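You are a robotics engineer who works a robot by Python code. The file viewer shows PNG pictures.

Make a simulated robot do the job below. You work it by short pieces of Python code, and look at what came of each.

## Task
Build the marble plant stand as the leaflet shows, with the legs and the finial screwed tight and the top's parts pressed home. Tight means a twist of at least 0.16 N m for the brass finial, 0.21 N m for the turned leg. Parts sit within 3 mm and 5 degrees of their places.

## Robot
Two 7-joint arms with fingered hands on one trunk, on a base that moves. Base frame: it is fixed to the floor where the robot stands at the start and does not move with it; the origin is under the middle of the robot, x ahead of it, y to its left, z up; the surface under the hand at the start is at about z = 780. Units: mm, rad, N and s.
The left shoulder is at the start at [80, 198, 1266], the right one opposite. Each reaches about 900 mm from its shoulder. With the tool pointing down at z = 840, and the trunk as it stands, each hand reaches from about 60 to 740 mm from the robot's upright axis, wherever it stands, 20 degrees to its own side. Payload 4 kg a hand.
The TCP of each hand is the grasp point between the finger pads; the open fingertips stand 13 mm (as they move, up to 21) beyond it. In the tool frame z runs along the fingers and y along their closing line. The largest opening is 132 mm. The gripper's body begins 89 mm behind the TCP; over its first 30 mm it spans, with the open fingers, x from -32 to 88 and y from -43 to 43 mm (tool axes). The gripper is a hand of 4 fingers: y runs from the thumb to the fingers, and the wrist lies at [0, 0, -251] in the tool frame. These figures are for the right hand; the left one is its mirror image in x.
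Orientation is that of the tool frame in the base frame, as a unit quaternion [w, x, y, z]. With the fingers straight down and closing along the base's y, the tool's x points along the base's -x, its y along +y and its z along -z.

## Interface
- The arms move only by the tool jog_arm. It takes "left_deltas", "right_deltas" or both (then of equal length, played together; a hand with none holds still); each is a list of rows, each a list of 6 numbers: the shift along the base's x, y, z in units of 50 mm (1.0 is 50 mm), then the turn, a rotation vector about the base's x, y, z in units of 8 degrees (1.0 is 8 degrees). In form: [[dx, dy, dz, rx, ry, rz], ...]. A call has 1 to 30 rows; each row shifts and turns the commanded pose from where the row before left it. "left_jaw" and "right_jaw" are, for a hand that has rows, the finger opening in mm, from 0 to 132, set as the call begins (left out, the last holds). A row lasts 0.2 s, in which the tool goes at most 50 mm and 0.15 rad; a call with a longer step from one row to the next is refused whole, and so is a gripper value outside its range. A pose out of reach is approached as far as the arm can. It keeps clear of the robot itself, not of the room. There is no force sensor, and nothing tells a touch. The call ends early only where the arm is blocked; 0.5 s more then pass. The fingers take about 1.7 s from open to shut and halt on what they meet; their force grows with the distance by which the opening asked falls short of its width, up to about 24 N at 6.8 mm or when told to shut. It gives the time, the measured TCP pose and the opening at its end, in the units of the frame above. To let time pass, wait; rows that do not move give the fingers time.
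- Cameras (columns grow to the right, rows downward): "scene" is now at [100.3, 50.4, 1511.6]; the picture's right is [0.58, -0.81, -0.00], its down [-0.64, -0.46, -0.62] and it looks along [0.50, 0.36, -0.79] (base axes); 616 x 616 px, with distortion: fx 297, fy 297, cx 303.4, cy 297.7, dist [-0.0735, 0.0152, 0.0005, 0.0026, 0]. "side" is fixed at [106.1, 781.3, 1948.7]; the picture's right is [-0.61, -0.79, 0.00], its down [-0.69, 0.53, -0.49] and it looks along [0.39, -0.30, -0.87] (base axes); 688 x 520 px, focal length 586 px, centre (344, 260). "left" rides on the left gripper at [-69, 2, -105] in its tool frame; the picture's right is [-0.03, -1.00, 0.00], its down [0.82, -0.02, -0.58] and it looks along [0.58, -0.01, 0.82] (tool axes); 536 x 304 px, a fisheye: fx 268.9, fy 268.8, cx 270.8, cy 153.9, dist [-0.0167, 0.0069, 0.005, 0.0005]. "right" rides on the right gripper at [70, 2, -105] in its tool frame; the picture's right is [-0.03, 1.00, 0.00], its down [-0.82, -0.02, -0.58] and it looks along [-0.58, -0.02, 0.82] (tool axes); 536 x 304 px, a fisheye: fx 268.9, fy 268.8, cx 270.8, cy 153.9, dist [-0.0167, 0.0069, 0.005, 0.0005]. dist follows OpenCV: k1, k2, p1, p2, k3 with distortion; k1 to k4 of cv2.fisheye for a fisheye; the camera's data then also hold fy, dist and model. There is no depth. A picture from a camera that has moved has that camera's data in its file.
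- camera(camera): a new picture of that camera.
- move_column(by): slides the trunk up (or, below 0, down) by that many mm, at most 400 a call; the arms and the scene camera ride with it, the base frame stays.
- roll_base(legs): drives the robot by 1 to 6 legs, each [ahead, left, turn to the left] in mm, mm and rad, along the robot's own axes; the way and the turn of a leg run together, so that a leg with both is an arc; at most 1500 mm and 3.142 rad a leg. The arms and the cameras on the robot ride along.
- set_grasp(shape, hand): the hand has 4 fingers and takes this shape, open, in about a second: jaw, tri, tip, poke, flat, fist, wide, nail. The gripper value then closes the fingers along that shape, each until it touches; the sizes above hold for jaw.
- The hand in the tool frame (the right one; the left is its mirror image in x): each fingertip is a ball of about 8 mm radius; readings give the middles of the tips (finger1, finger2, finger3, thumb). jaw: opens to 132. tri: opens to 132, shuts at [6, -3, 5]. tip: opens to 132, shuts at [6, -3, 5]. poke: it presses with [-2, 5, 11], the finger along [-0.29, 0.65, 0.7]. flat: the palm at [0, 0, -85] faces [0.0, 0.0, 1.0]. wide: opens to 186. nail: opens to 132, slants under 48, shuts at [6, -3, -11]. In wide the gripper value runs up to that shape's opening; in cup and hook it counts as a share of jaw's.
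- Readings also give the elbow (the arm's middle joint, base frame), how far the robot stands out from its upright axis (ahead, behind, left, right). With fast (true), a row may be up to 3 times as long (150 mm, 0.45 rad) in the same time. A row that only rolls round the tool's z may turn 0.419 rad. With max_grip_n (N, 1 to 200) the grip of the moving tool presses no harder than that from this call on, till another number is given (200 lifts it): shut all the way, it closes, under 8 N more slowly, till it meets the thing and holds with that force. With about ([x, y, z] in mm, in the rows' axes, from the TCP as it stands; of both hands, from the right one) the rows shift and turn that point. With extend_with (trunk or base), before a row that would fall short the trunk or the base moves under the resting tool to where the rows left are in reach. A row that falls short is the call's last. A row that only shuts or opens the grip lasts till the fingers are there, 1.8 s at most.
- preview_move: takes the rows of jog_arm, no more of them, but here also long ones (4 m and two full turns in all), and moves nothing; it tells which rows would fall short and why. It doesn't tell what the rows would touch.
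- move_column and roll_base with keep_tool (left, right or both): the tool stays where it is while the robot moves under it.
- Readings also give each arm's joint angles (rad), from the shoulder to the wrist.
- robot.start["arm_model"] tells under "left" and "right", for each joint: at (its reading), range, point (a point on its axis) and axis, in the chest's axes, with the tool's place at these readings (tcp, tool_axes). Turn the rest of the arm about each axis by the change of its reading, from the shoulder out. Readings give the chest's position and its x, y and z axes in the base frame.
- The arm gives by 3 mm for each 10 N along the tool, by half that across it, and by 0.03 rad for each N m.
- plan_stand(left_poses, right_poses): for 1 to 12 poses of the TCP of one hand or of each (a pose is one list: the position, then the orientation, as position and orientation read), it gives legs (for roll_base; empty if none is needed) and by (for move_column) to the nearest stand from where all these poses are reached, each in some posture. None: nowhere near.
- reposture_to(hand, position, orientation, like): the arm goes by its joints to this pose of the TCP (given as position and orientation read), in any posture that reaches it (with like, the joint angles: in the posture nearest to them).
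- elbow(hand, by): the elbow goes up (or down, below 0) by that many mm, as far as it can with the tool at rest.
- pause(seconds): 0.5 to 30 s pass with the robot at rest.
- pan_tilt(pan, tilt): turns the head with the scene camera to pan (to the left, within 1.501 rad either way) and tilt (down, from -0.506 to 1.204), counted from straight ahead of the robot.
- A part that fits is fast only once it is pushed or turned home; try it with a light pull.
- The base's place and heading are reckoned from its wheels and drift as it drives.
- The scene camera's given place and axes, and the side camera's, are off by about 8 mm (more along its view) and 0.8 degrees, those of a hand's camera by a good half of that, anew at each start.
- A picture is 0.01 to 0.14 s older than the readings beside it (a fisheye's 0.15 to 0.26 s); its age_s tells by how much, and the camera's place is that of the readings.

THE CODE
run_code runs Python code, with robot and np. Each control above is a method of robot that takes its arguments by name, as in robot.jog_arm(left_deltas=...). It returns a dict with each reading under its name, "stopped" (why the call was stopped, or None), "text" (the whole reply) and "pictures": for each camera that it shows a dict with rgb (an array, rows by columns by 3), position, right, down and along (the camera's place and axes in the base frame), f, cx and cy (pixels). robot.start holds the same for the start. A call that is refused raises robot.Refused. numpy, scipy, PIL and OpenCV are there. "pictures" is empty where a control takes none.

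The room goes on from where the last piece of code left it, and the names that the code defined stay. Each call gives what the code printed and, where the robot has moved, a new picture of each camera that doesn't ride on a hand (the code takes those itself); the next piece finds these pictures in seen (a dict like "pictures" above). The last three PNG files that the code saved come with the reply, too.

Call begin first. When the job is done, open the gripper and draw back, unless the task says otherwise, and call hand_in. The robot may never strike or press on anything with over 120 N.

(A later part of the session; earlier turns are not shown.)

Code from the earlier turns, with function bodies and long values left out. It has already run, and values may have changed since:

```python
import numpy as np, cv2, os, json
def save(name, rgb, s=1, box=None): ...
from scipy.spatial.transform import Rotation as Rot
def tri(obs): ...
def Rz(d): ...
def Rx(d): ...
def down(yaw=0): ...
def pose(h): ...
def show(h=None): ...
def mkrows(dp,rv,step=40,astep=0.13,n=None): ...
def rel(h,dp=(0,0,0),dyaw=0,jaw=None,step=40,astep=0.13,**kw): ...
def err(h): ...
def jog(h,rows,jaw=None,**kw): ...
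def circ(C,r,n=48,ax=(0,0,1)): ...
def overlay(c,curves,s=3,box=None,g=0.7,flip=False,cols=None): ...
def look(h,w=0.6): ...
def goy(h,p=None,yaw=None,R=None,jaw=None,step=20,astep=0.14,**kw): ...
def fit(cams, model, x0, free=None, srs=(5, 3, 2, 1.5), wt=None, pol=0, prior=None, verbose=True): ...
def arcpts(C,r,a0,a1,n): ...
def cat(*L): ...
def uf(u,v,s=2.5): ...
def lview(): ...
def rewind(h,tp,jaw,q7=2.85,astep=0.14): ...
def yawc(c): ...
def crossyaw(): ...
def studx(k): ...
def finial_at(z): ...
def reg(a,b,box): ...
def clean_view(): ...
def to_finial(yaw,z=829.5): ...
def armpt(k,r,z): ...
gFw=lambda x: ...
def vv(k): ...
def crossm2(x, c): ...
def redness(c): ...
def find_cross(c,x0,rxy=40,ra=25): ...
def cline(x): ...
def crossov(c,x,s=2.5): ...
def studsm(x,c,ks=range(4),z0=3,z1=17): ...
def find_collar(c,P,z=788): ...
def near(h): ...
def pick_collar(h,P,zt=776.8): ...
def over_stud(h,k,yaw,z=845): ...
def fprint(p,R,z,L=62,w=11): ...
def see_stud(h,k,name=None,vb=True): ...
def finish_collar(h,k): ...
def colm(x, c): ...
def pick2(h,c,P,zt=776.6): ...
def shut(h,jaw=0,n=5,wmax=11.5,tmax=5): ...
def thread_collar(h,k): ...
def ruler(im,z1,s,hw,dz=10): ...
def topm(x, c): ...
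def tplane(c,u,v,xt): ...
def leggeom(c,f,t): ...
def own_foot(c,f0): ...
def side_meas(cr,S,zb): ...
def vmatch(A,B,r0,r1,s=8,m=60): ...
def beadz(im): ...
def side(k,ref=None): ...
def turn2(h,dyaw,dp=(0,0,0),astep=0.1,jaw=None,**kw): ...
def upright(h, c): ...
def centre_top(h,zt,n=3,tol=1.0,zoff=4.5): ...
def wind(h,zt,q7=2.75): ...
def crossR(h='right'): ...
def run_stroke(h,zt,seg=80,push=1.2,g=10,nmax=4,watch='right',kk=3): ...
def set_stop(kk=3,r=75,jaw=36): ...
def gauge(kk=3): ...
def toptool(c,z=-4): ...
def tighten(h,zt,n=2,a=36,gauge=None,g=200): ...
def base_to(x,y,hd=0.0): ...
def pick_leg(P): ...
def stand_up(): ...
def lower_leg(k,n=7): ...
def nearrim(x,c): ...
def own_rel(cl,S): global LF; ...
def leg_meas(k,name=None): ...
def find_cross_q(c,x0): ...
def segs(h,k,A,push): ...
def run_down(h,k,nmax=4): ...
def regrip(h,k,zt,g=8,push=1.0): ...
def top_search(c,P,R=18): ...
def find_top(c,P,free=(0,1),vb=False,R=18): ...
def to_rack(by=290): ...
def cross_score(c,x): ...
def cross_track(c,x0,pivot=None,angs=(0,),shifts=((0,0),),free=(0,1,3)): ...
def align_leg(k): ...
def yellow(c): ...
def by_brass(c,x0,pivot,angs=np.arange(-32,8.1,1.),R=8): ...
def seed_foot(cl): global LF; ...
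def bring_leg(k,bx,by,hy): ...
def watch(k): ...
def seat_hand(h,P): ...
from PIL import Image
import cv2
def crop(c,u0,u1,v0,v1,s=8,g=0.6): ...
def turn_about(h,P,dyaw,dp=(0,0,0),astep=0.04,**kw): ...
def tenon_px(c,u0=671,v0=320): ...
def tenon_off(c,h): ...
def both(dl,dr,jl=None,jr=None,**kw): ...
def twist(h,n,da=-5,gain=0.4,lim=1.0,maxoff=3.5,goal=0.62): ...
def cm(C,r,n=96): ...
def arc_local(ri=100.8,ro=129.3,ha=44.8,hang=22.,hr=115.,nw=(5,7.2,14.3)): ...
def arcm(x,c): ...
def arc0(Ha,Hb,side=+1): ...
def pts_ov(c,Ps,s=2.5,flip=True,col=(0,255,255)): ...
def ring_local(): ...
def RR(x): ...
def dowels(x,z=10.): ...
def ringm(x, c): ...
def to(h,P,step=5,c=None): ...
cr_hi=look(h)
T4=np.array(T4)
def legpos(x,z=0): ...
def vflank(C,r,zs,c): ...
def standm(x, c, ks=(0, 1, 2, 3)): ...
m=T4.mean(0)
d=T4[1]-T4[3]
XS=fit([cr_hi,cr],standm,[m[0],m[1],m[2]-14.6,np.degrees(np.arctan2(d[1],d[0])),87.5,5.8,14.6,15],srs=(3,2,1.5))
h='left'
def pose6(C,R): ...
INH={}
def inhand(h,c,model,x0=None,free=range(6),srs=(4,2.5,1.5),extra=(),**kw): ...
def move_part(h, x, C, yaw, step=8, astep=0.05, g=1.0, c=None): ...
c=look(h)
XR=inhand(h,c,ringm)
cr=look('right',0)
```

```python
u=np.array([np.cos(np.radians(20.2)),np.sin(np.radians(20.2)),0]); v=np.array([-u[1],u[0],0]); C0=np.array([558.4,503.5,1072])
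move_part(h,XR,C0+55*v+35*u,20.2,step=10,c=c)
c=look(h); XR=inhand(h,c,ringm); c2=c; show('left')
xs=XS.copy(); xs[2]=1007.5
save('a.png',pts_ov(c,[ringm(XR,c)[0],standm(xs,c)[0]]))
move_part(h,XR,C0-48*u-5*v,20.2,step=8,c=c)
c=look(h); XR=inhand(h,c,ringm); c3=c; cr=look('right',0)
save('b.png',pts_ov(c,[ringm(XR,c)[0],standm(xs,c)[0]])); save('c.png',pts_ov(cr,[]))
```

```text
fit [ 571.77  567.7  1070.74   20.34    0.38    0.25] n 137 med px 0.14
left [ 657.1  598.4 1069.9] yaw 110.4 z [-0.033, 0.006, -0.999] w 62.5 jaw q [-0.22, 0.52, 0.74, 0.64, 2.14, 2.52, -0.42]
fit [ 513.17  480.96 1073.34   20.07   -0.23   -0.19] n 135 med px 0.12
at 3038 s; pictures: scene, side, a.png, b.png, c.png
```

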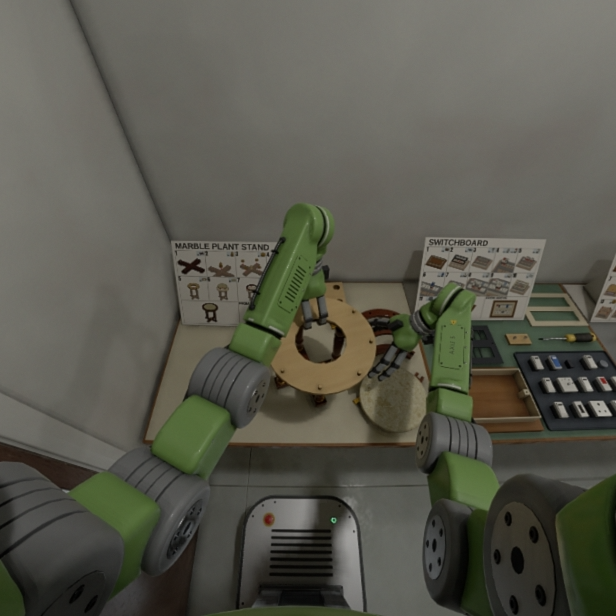

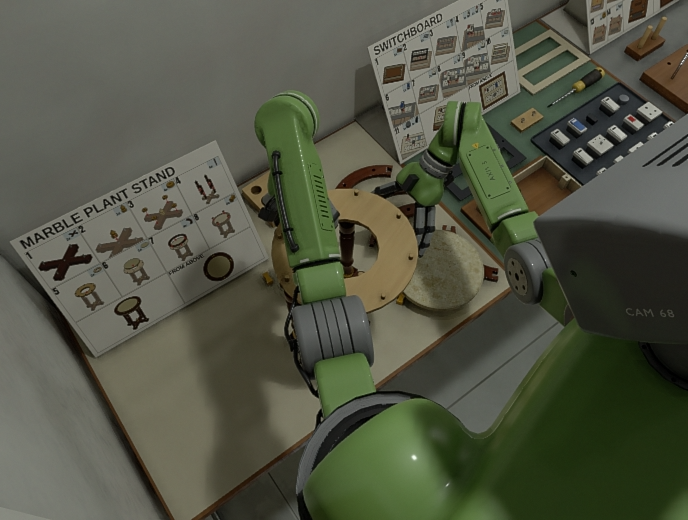

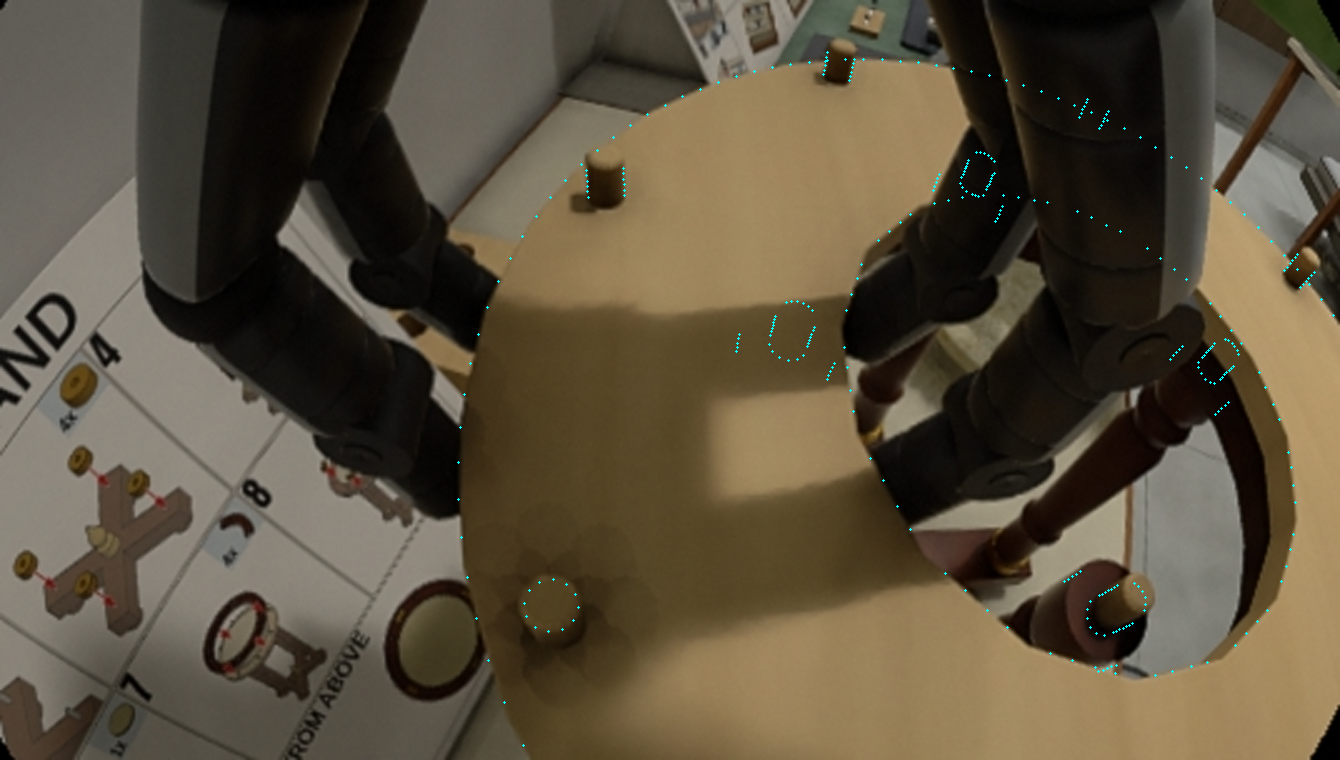

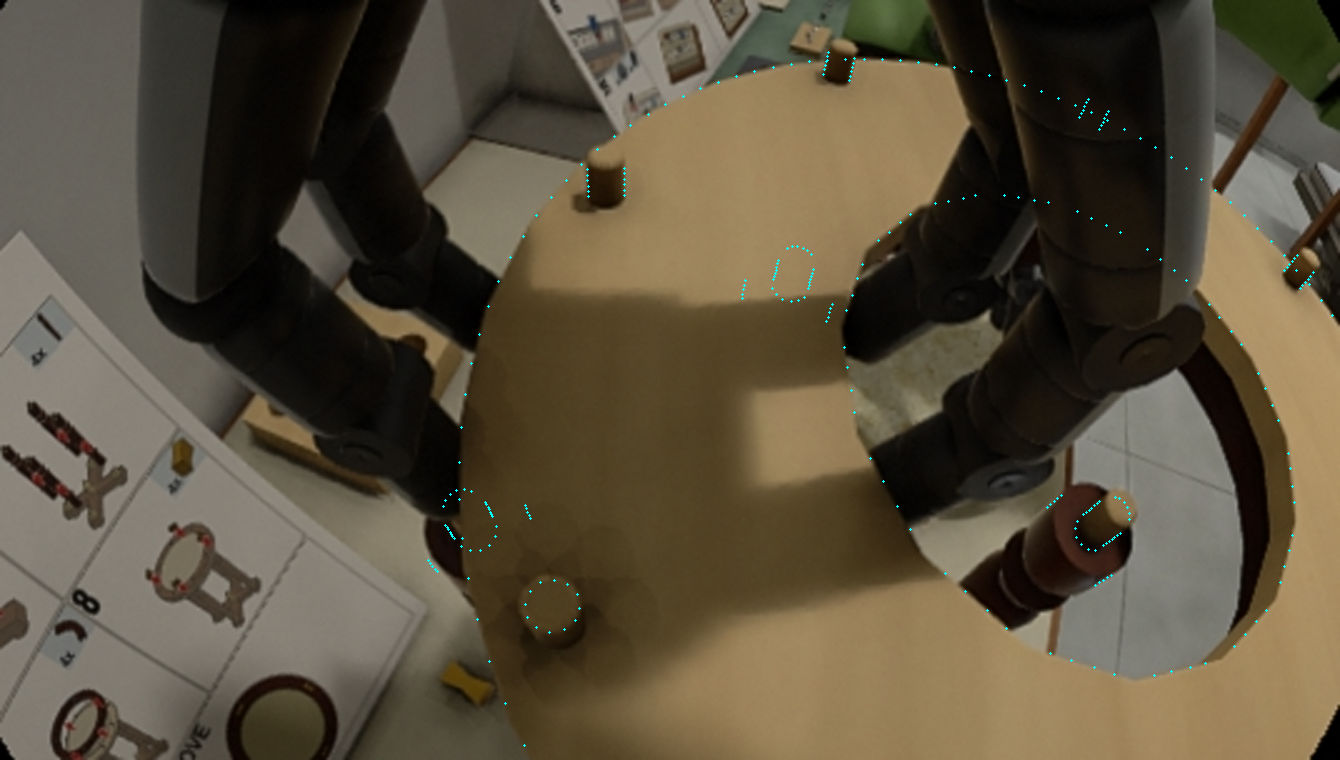

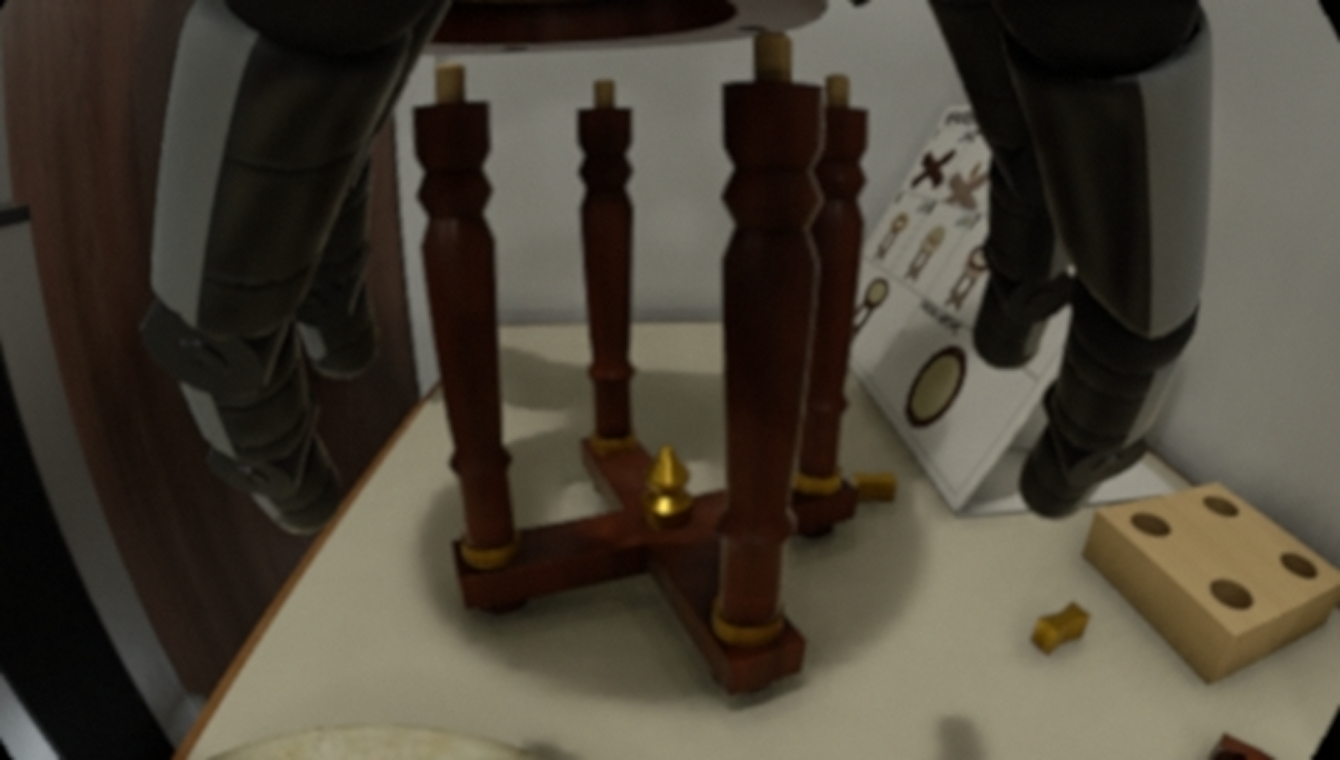

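```python
def holes(x,H=29.5,r=88):
    a=np.radians([-90,0,90,180.]); return np.stack([r*np.cos(a),r*np.sin(a),-H+0*a],1)@RR(x).T+x[:3]
im=pts_ov(cr,[circ(p,6,10) for p in holes(XR)],5); save('c.png',im[:220,800:1800])
move_part(h,XR,C0-75*u-22*v,20.2,step=8,c=c)
c=look(h); XR=inhand(h,c,ringm); c1=c
save('a.png',pts_ov(c,[standm(XS,c)[0]]))
move_part(h,XR,[558.4,503.5,1070],20.2,step=8,c=c)
c=look(h); XR=inhand(h,c,ringm)
move_part(h,XR,[558.4,503.5,1062],20.2,step=4,c=c)
c=look(h); XR=inhand(h,c,ringm); cr=look('right',0); print(INH[h][0])
im=pts_ov(cr,[circ(p,6,10) for p in holes(XR)],5); save('b.png',im[:400,650:1950])
```

```text
fit [ 496.52  459.93 1070.84   20.16    0.16    0.15] n 138 med px 0.13
fit [ 558.96  502.3  1069.11   20.08   -0.07   -0.5 ] n 132 med px 0.15
fit [ 557.86  503.99 1061.98   20.09   -0.19    0.01] n 133 med px 0.14
[-0.78 91.04  1.47]
at 3044 s; pictures: scene, side, c.png, a.png, b.png
```

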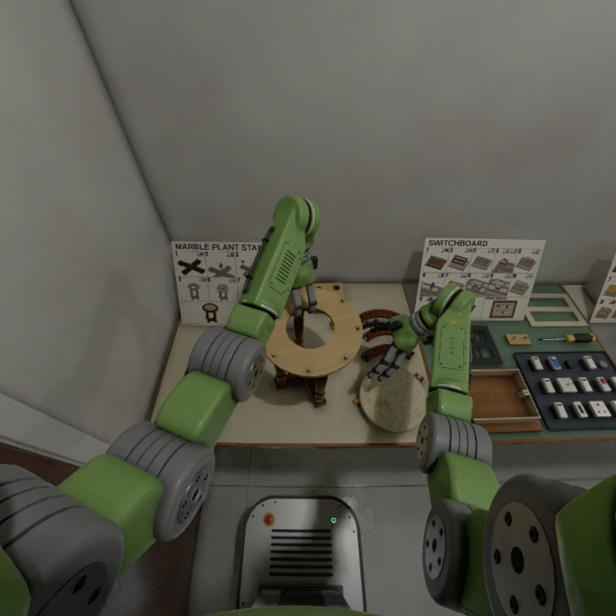

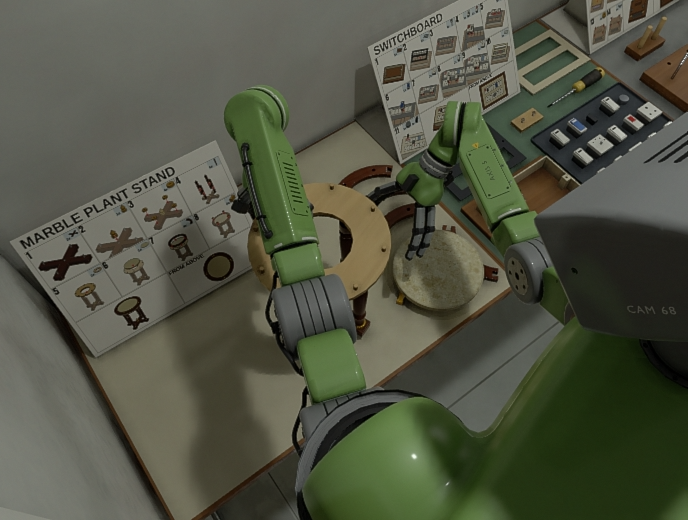

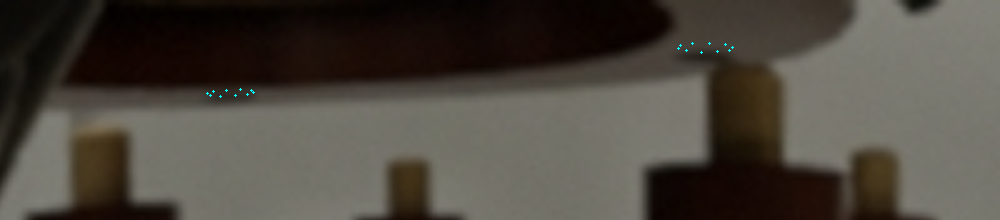

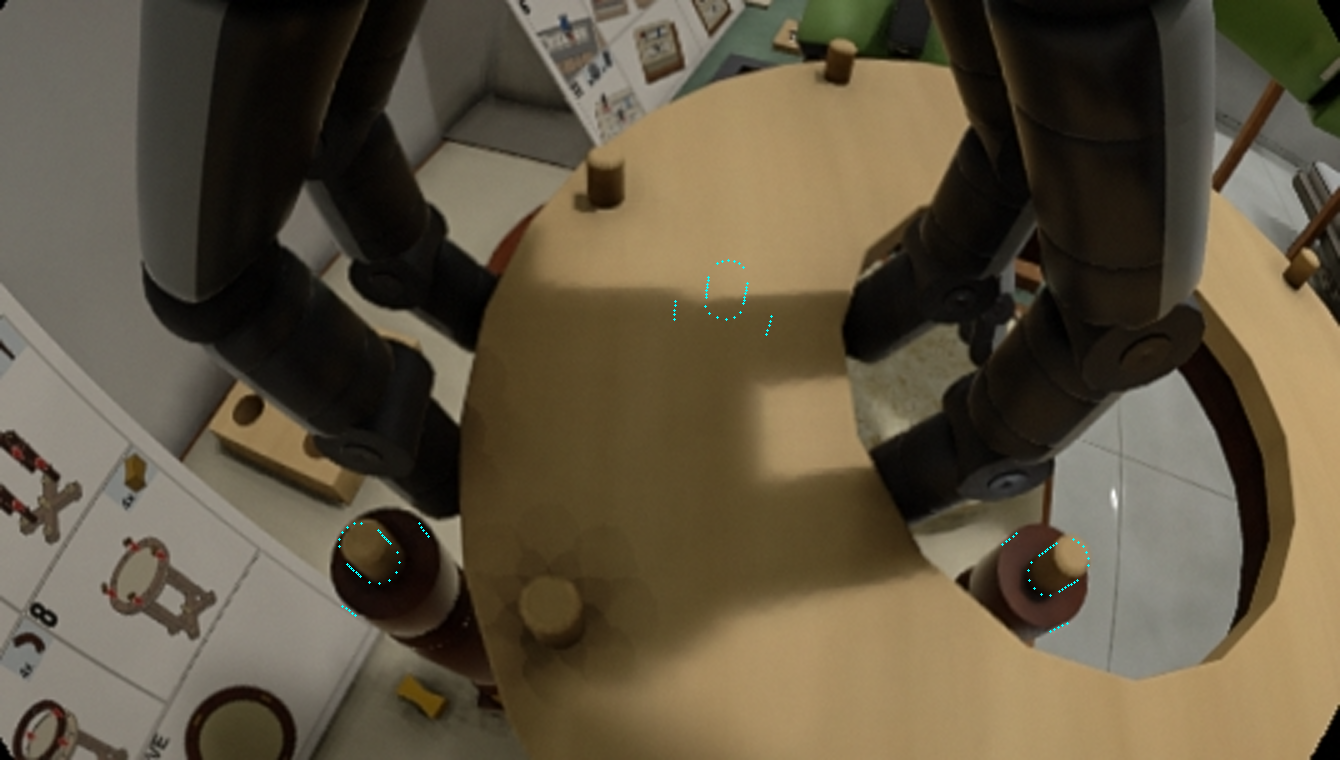

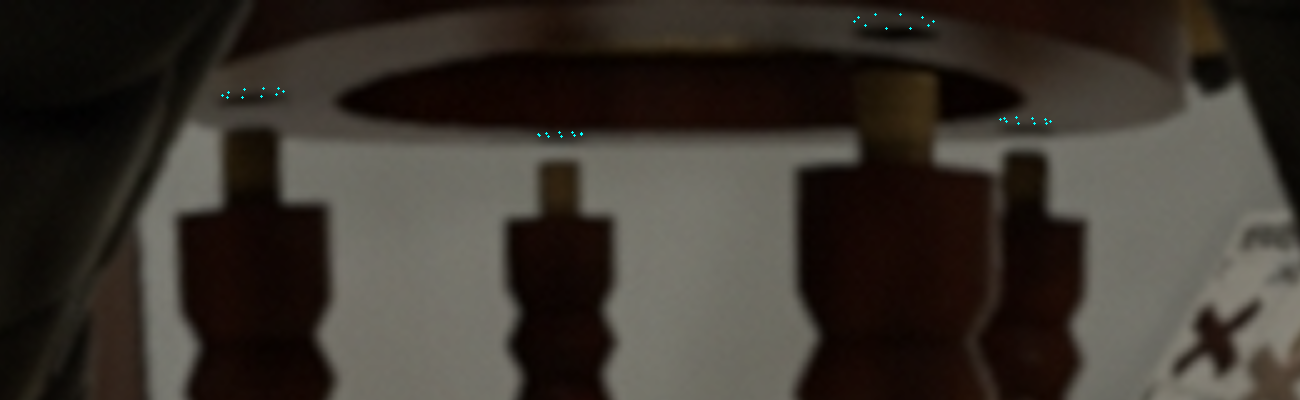

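```python
KS={id(c1):(1,3),id(c2):(2,),id(c3):(3,)}
def sm2(x,c):
    out=[]; L=legpos(x)
    for k in KS[id(c)]:
        out.append(topm([*L[k],15,14.6,5.7],c)); out.append(vflank(L[k],5.8,np.linspace(2,11,7),c))
    return cat(*out)
XSL=fit([c1,c2,c3],sm2,XS,free=[0,1,2,3,4],srs=(4,2.5,1.5))
for cc in (c1,): fit([cc],sm2,XSL,free=[0,1,2,3],srs=(2,1.5))
for cc in (c2,c3): fit([cc],sm2,XSL,free=[0,1],srs=(2,1.5))
save('a.png',pts_ov(c1,[sm2(XSL,c1)[0]]))
def avg_pic(h,n=4):
    cs=[look(h,0) for i in range(n)]; c=dict(cs[-1]); c['rgb']=np.mean([k['rgb'].astype(float) for k in cs],0).astype(np.uint8); return c
cr=avg_pic('right')
im=cr['rgb'][::-1,::-1][0:50,160:375].astype(float); im=cv2.resize(im,None,fx=6,fy=12,interpolation=cv2.INTER_CUBIC); Image.fromarray((np.clip(im/130,0,1)**0.7*255).astype(np.uint8)).save('b.png')
```

```text
fit [ 557.99  503.81 1010.27   20.11   87.59    5.84   14.56   15.11] n 250 med px 0.33
fit [ 558.07  503.65 1010.04   20.18   87.59    5.84   14.56   15.11] n 124 med px 0.32
fit [ 558.09  503.97 1010.27   20.11   87.59    5.84   14.56   15.11] n 65 med px 0.16
fit [ 557.68  503.75 1010.27   20.11   87.59    5.84   14.56   15.11] n 63 med px 0.29
at 3044 s; pictures: a.png, b.png
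```

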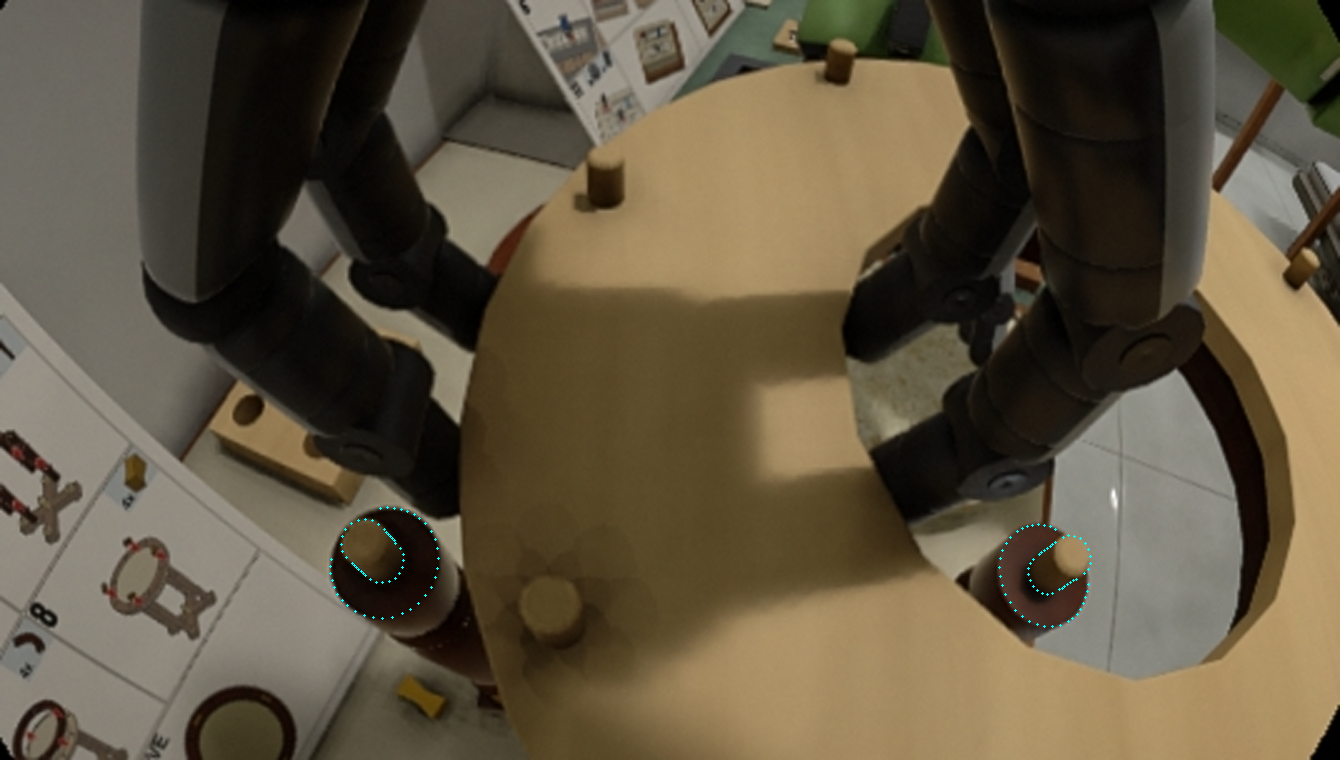

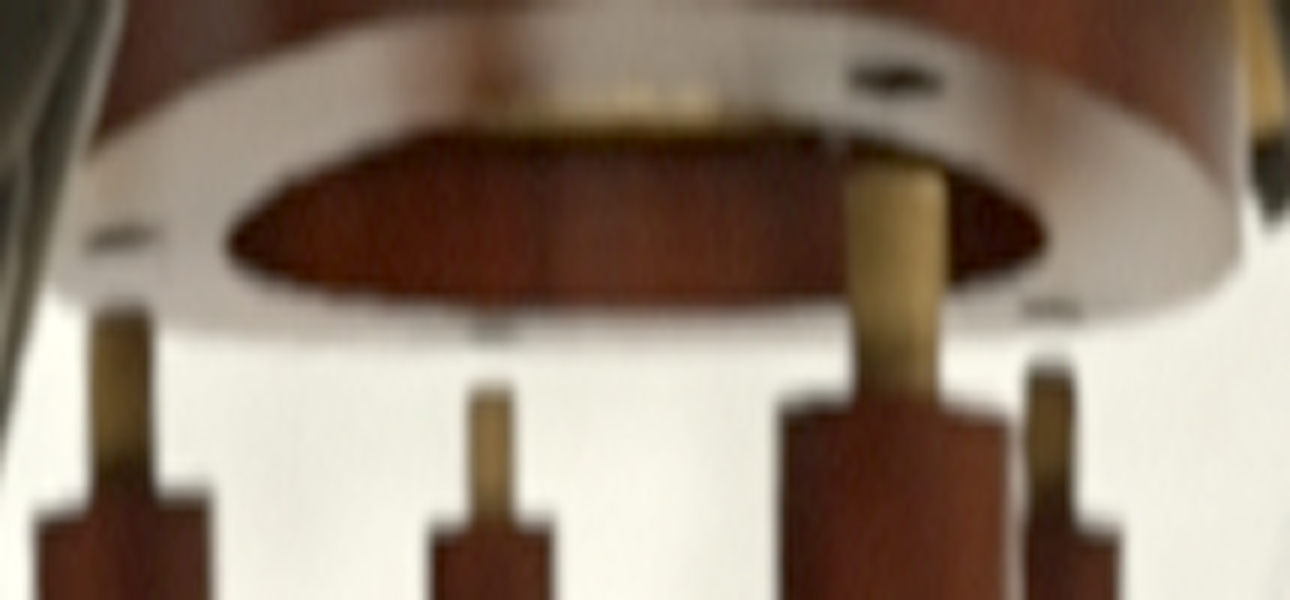

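```python
def side_crop(c): 
    im=c['rgb'][::-1,::-1][0:60,150:390].astype(float); im=cv2.resize(im,None,fx=5,fy=5,interpolation=cv2.INTER_CUBIC); return (np.clip(im/140,0,1)**0.7*255).astype(np.uint8)
ims=[]
for z in (1058,1056,1054,1052,1050):
    d=np.array([XSL[0],XSL[1],z])-XR[:3]; d[:2]*=0.7; d[2]=max(d[2],-4.2 if z==1058 else -2.5); rel(h,d,step=1.5)
    c=look(h); XR=inhand(h,c,ringm); print('   err',err(h))
    if z in (1056,1052,1050): ims.append(side_crop(look('right',0)))
    if abs(XR[4])>1.2 or abs(XR[5])>1.2: break
Image.fromarray(np.vstack(ims)).save('b.png')
```

```text
fit [ 557.8   503.52 1059.29   20.07   -0.21    0.08] n 134 med px 0.14
   err [-2.1   0.31 -1.28 -0.13 -0.15 -0.13]
fit [ 557.72  504.11 1054.7    20.05   -0.11    0.03] n 135 med px 0.15
   err [-2.33 -0.19 -3.08 -0.13 -0.15 -0.13]
fit [ 558.29  503.16 1055.24   20.12   -0.26    0.18] n 135 med px 0.14
   err [-1.62 -0.08 -2.68 -0.13 -0.15 -0.13]
fit [ 557.64  504.07 1051.71   20.12   -0.24   -0.01] n 132 med px 0.14
   err [-2.32  0.46 -2.68  0.19 -0.09 -0.13]
fit [ 557.96  503.74 1050.84   20.05   -0.02    0.06] n 132 med px 0.15
   err [-2.96  0.84 -1.96  0.19 -0.09 -0.13]
at 3051 s; pictures: scene, side, b.png
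```

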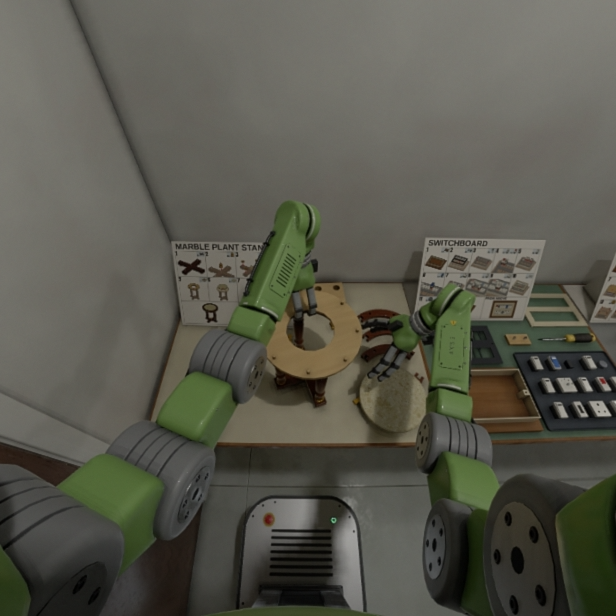

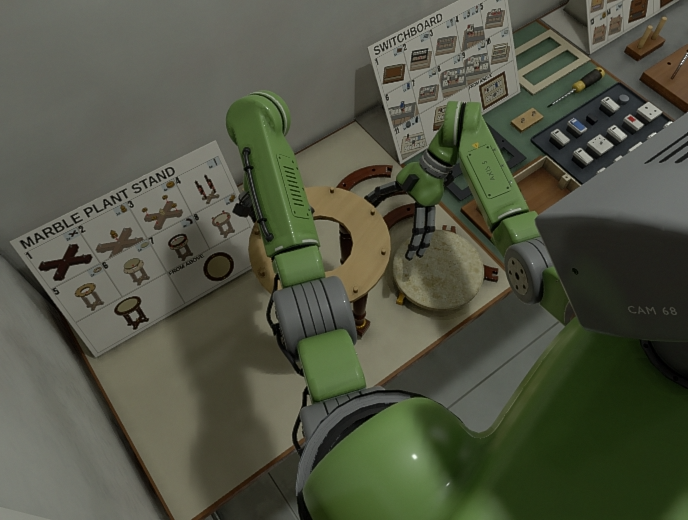

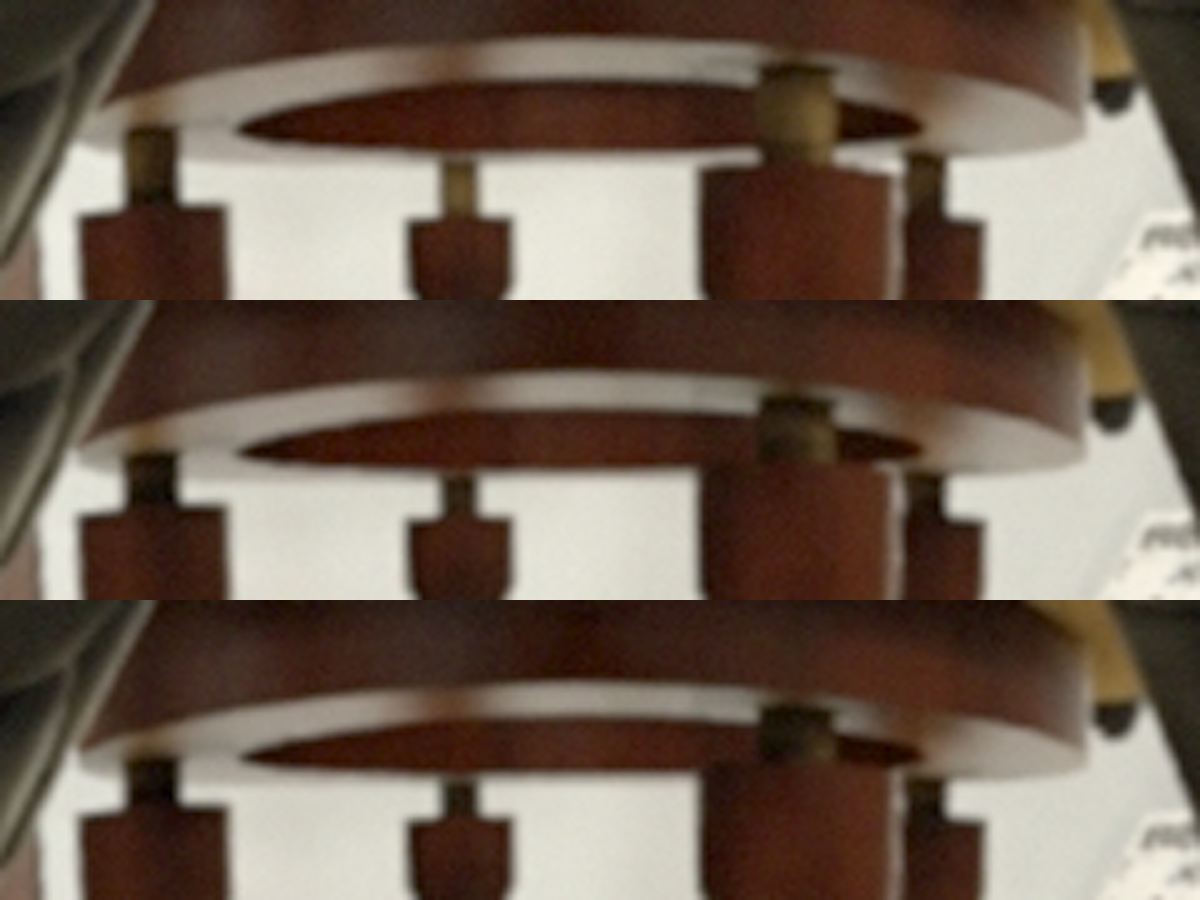

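```python
ims=[]
for i in range(6):
    rel(h,[0,0,-2],step=1.0)
    c=look(h); XR=inhand(h,c,ringm); e=err(h); print('   err',e)
    ims.append(side_crop(look('right',0)))
    if abs(XR[4])>1.2 or abs(XR[5])>1.2 or e[2]>1.0: break
Image.fromarray(np.vstack(ims[-3:])).save('b.png')
```

```text
fit [ 558.75  503.17 1048.36   20.14    0.06   -0.01] n 130 med px 0.15
   err [-0.86  0.14 -2.46  0.19 -0.09 -0.13]
fit [ 558.03  503.63 1047.28   20.06   -0.02    0.09] n 134 med px 0.13
   err [-1.86  0.24 -1.66  0.19 -0.09 -0.13]
fit [ 558.97  503.62 1045.26   20.04    0.13    0.25] n 127 med px 0.15
   err [-1.06  0.14 -1.36  0.09 -0.02 -0.13]
fit [ 559.37  504.91 1043.94   20.15   -0.49    0.24] n 124 med px 0.14
   err [-0.06  1.64 -1.26  0.03 -0.12 -0.22]
fit [ 558.44  503.72 1042.55   20.04   -0.26    0.23] n 132 med px 0.14
   err [-1.26  0.14 -1.06  0.    0.04 -0.13]
fit [ 558.43  503.05 1041.05   20.26   -0.2    -0.03] n 125 med px 0.15
   err [-1.96 -0.46 -0.36  0.22 -0.25 -0.23]
at 3058 s; pictures: scene, side, b.png
```

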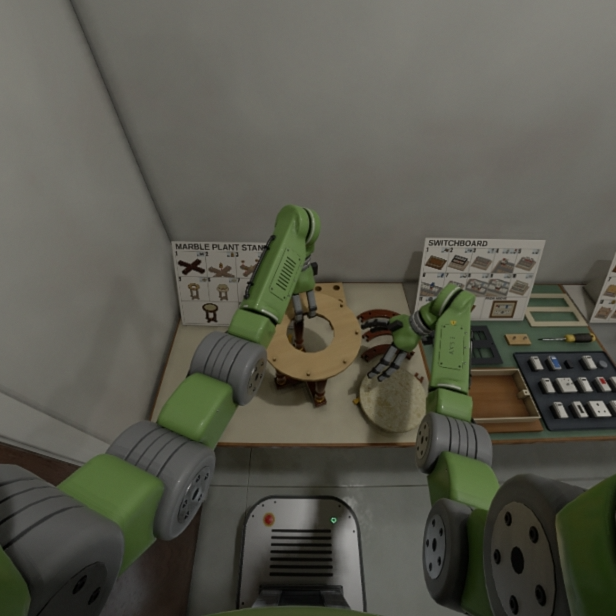

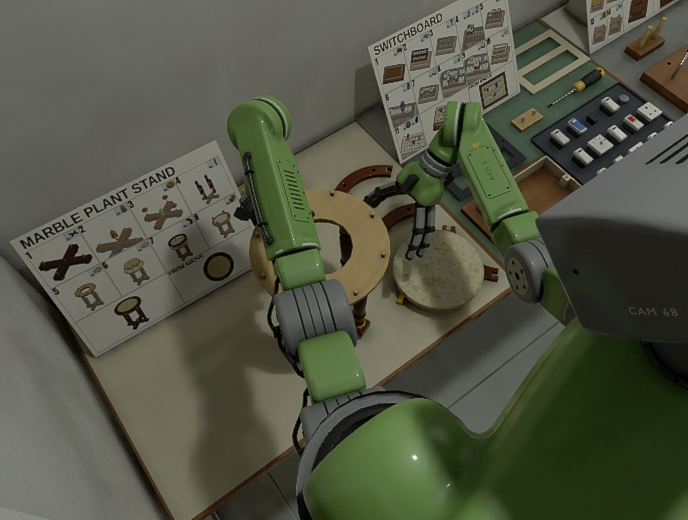

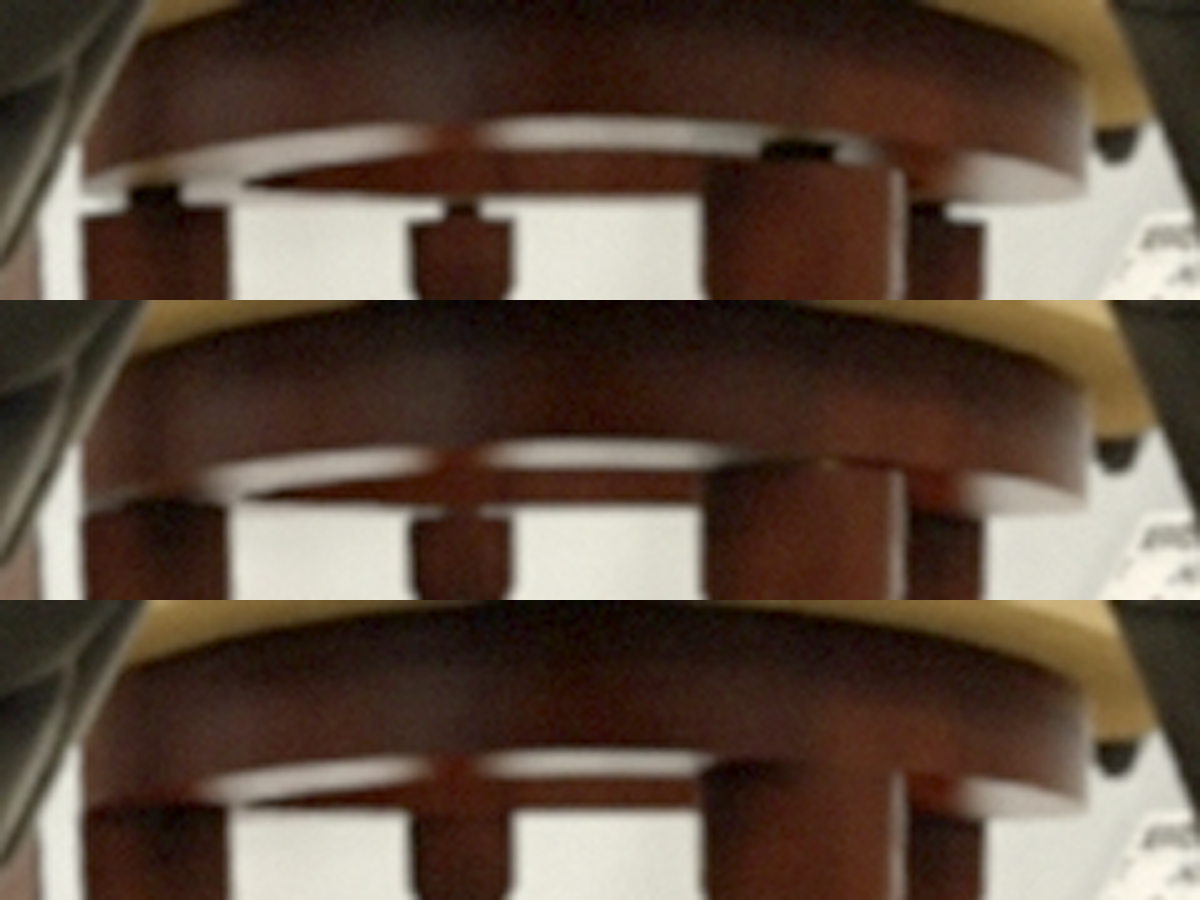

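```python
ims=[]
for i in range(4):
    rel(h,[0,0,-1.5],step=0.75)
    c=look(h); XR=inhand(h,c,ringm); e=err(h); print('   err',e,INH[h][0])
    ims.append(side_crop(look('right',0)))
    if abs(XR[4])>1.0 or abs(XR[5])>1.0 or e[2]>4.0: break
Image.fromarray(np.vstack(ims[-3:])).save('b.png')
```

```text
fit [ 558.24  502.74 1041.51   20.21   -0.16    0.05] n 128 med px 0.14
   err [-2.16 -0.86  1.34  0.06 -0.28 -0.13] [-0.79 90.92  1.09]
fit [ 558.49  502.65 1041.62   20.21   -0.16    0.09] n 127 med px 0.16
   err [-1.86 -0.86  2.64  0.06 -0.28 -0.13] [-0.79 90.96  0.81]
fit [ 558.72  502.55 1041.59   20.15   -0.07    0.03] n 129 med px 0.16
   err [-1.76 -0.96  4.04 -0.04 -0.21 -0.22] [-0.82 90.93  0.66]
at 3061 s; pictures: scene, side, b.png
```

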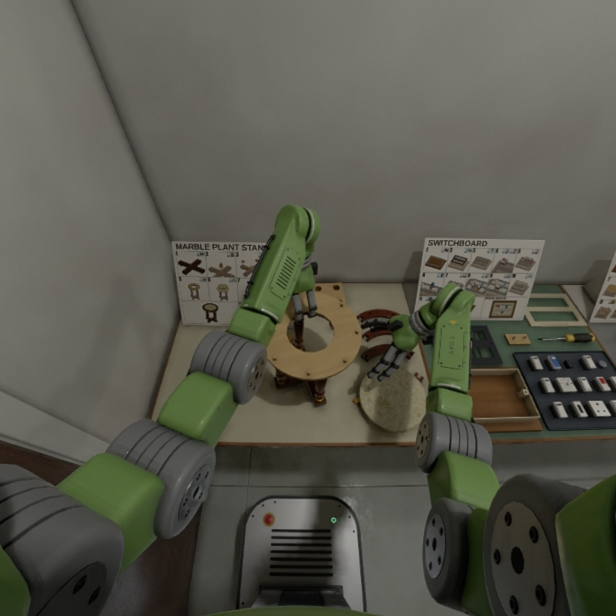

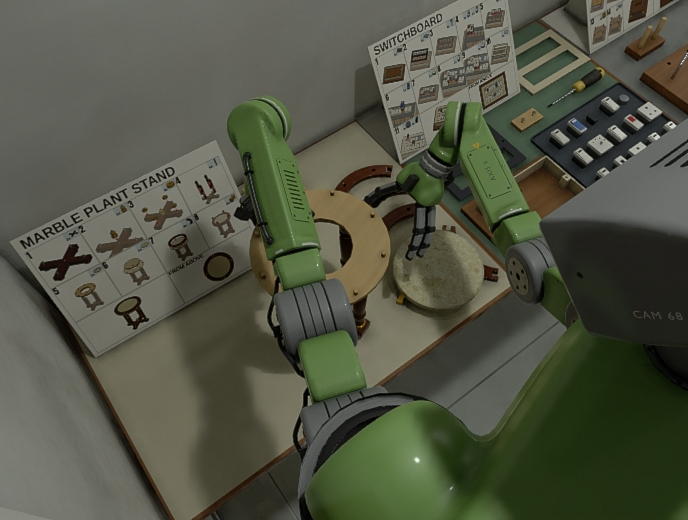

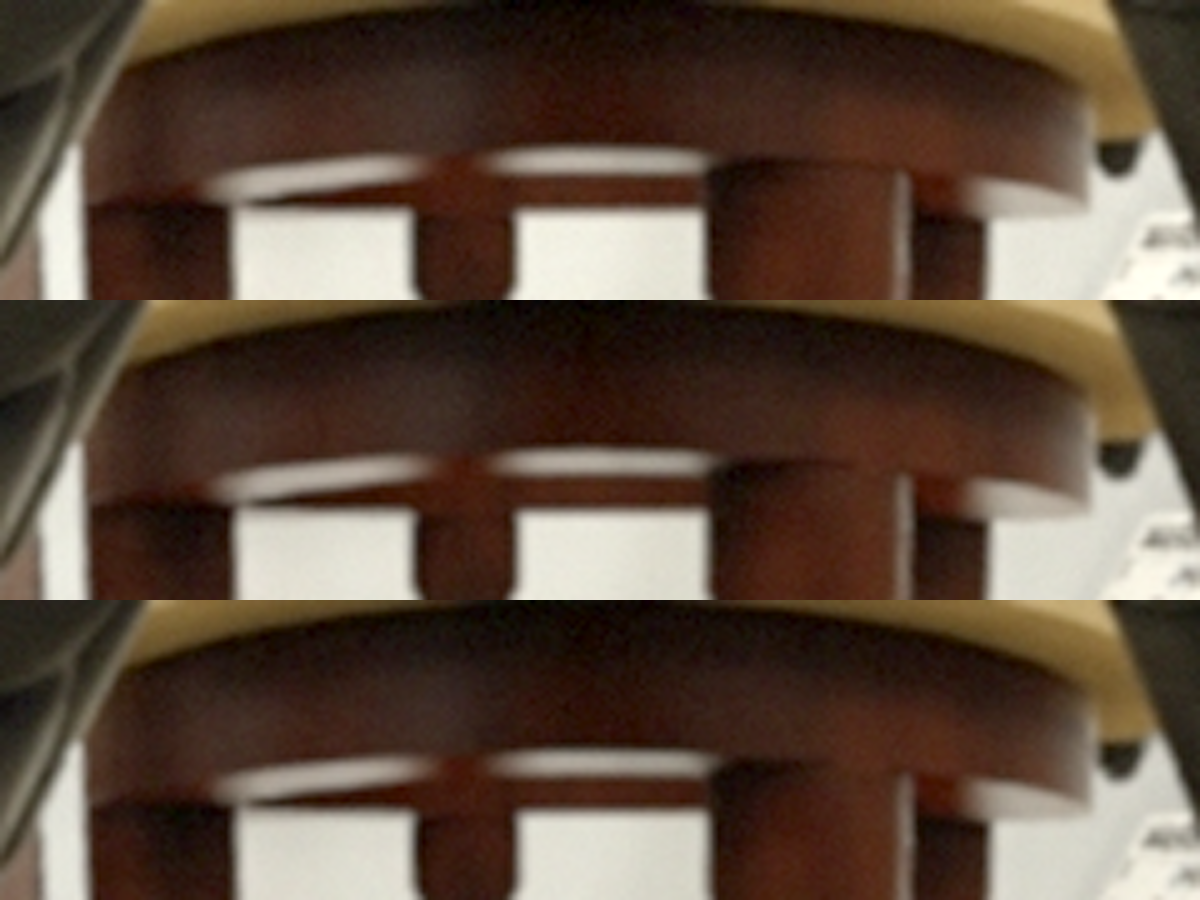

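```python
cr0=avg_pic('right',2)
for i in range(5):
    rel(h,[0,0,2],step=1.0); c=look(h); XR=inhand(h,c,ringm); e=err(h); print('   err',e,INH[h][0])
cr=avg_pic('right',2)
Image.fromarray(np.vstack([side_crop(cr0),side_crop(cr)])).save('b.png')
def foot_crop(c): 
    im=c['rgb'][::-1,::-1][170:290,170:370].astype(float); im=cv2.resize(im,None,fx=4,fy=4,interpolation=cv2.INTER_CUBIC); return (np.clip(im/200,0,1)**0.7*255).astype(np.uint8)
Image.fromarray(np.vstack([foot_crop(cr0),foot_crop(cr)])).save('a.png')
```

```text
fit [ 558.46  502.63 1041.54   20.14   -0.09   -0.06] n 128 med px 0.14
   err [-1.96 -0.86  2.24  0.12 -0.19 -0.22] [-0.8  90.96  0.94]
fit [ 558.3   502.74 1041.44   20.14   -0.11   -0.07] n 133 med px 0.14
   err [-2.16 -0.76  0.24  0.12 -0.19 -0.22] [-0.81 90.94  1.09]
fit [ 558.72  503.87 1041.45   20.2    -0.33   -0.09] n 125 med px 0.15
   err [-1.96 -0.36 -1.46  0.12 -0.18 -0.13] [-0.77 90.96  1.3 ]
fit [ 559.07  503.91 1041.46   20.45   -0.29   -0.07] n 128 med px 0.16
   err [-1.76  0.04 -3.26  0.13 -0.18  0.03] [-0.62 90.9   1.54]
fit [ 559.05  503.71 1041.68   20.37   -0.27   -0.08] n 131 med px 0.15
   err [-1.66 -0.26 -4.46  0.12 -0.18 -0.13] [-0.66 90.88  1.75]
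at 3067 s; pictures: scene, side, b.png, a.png
```

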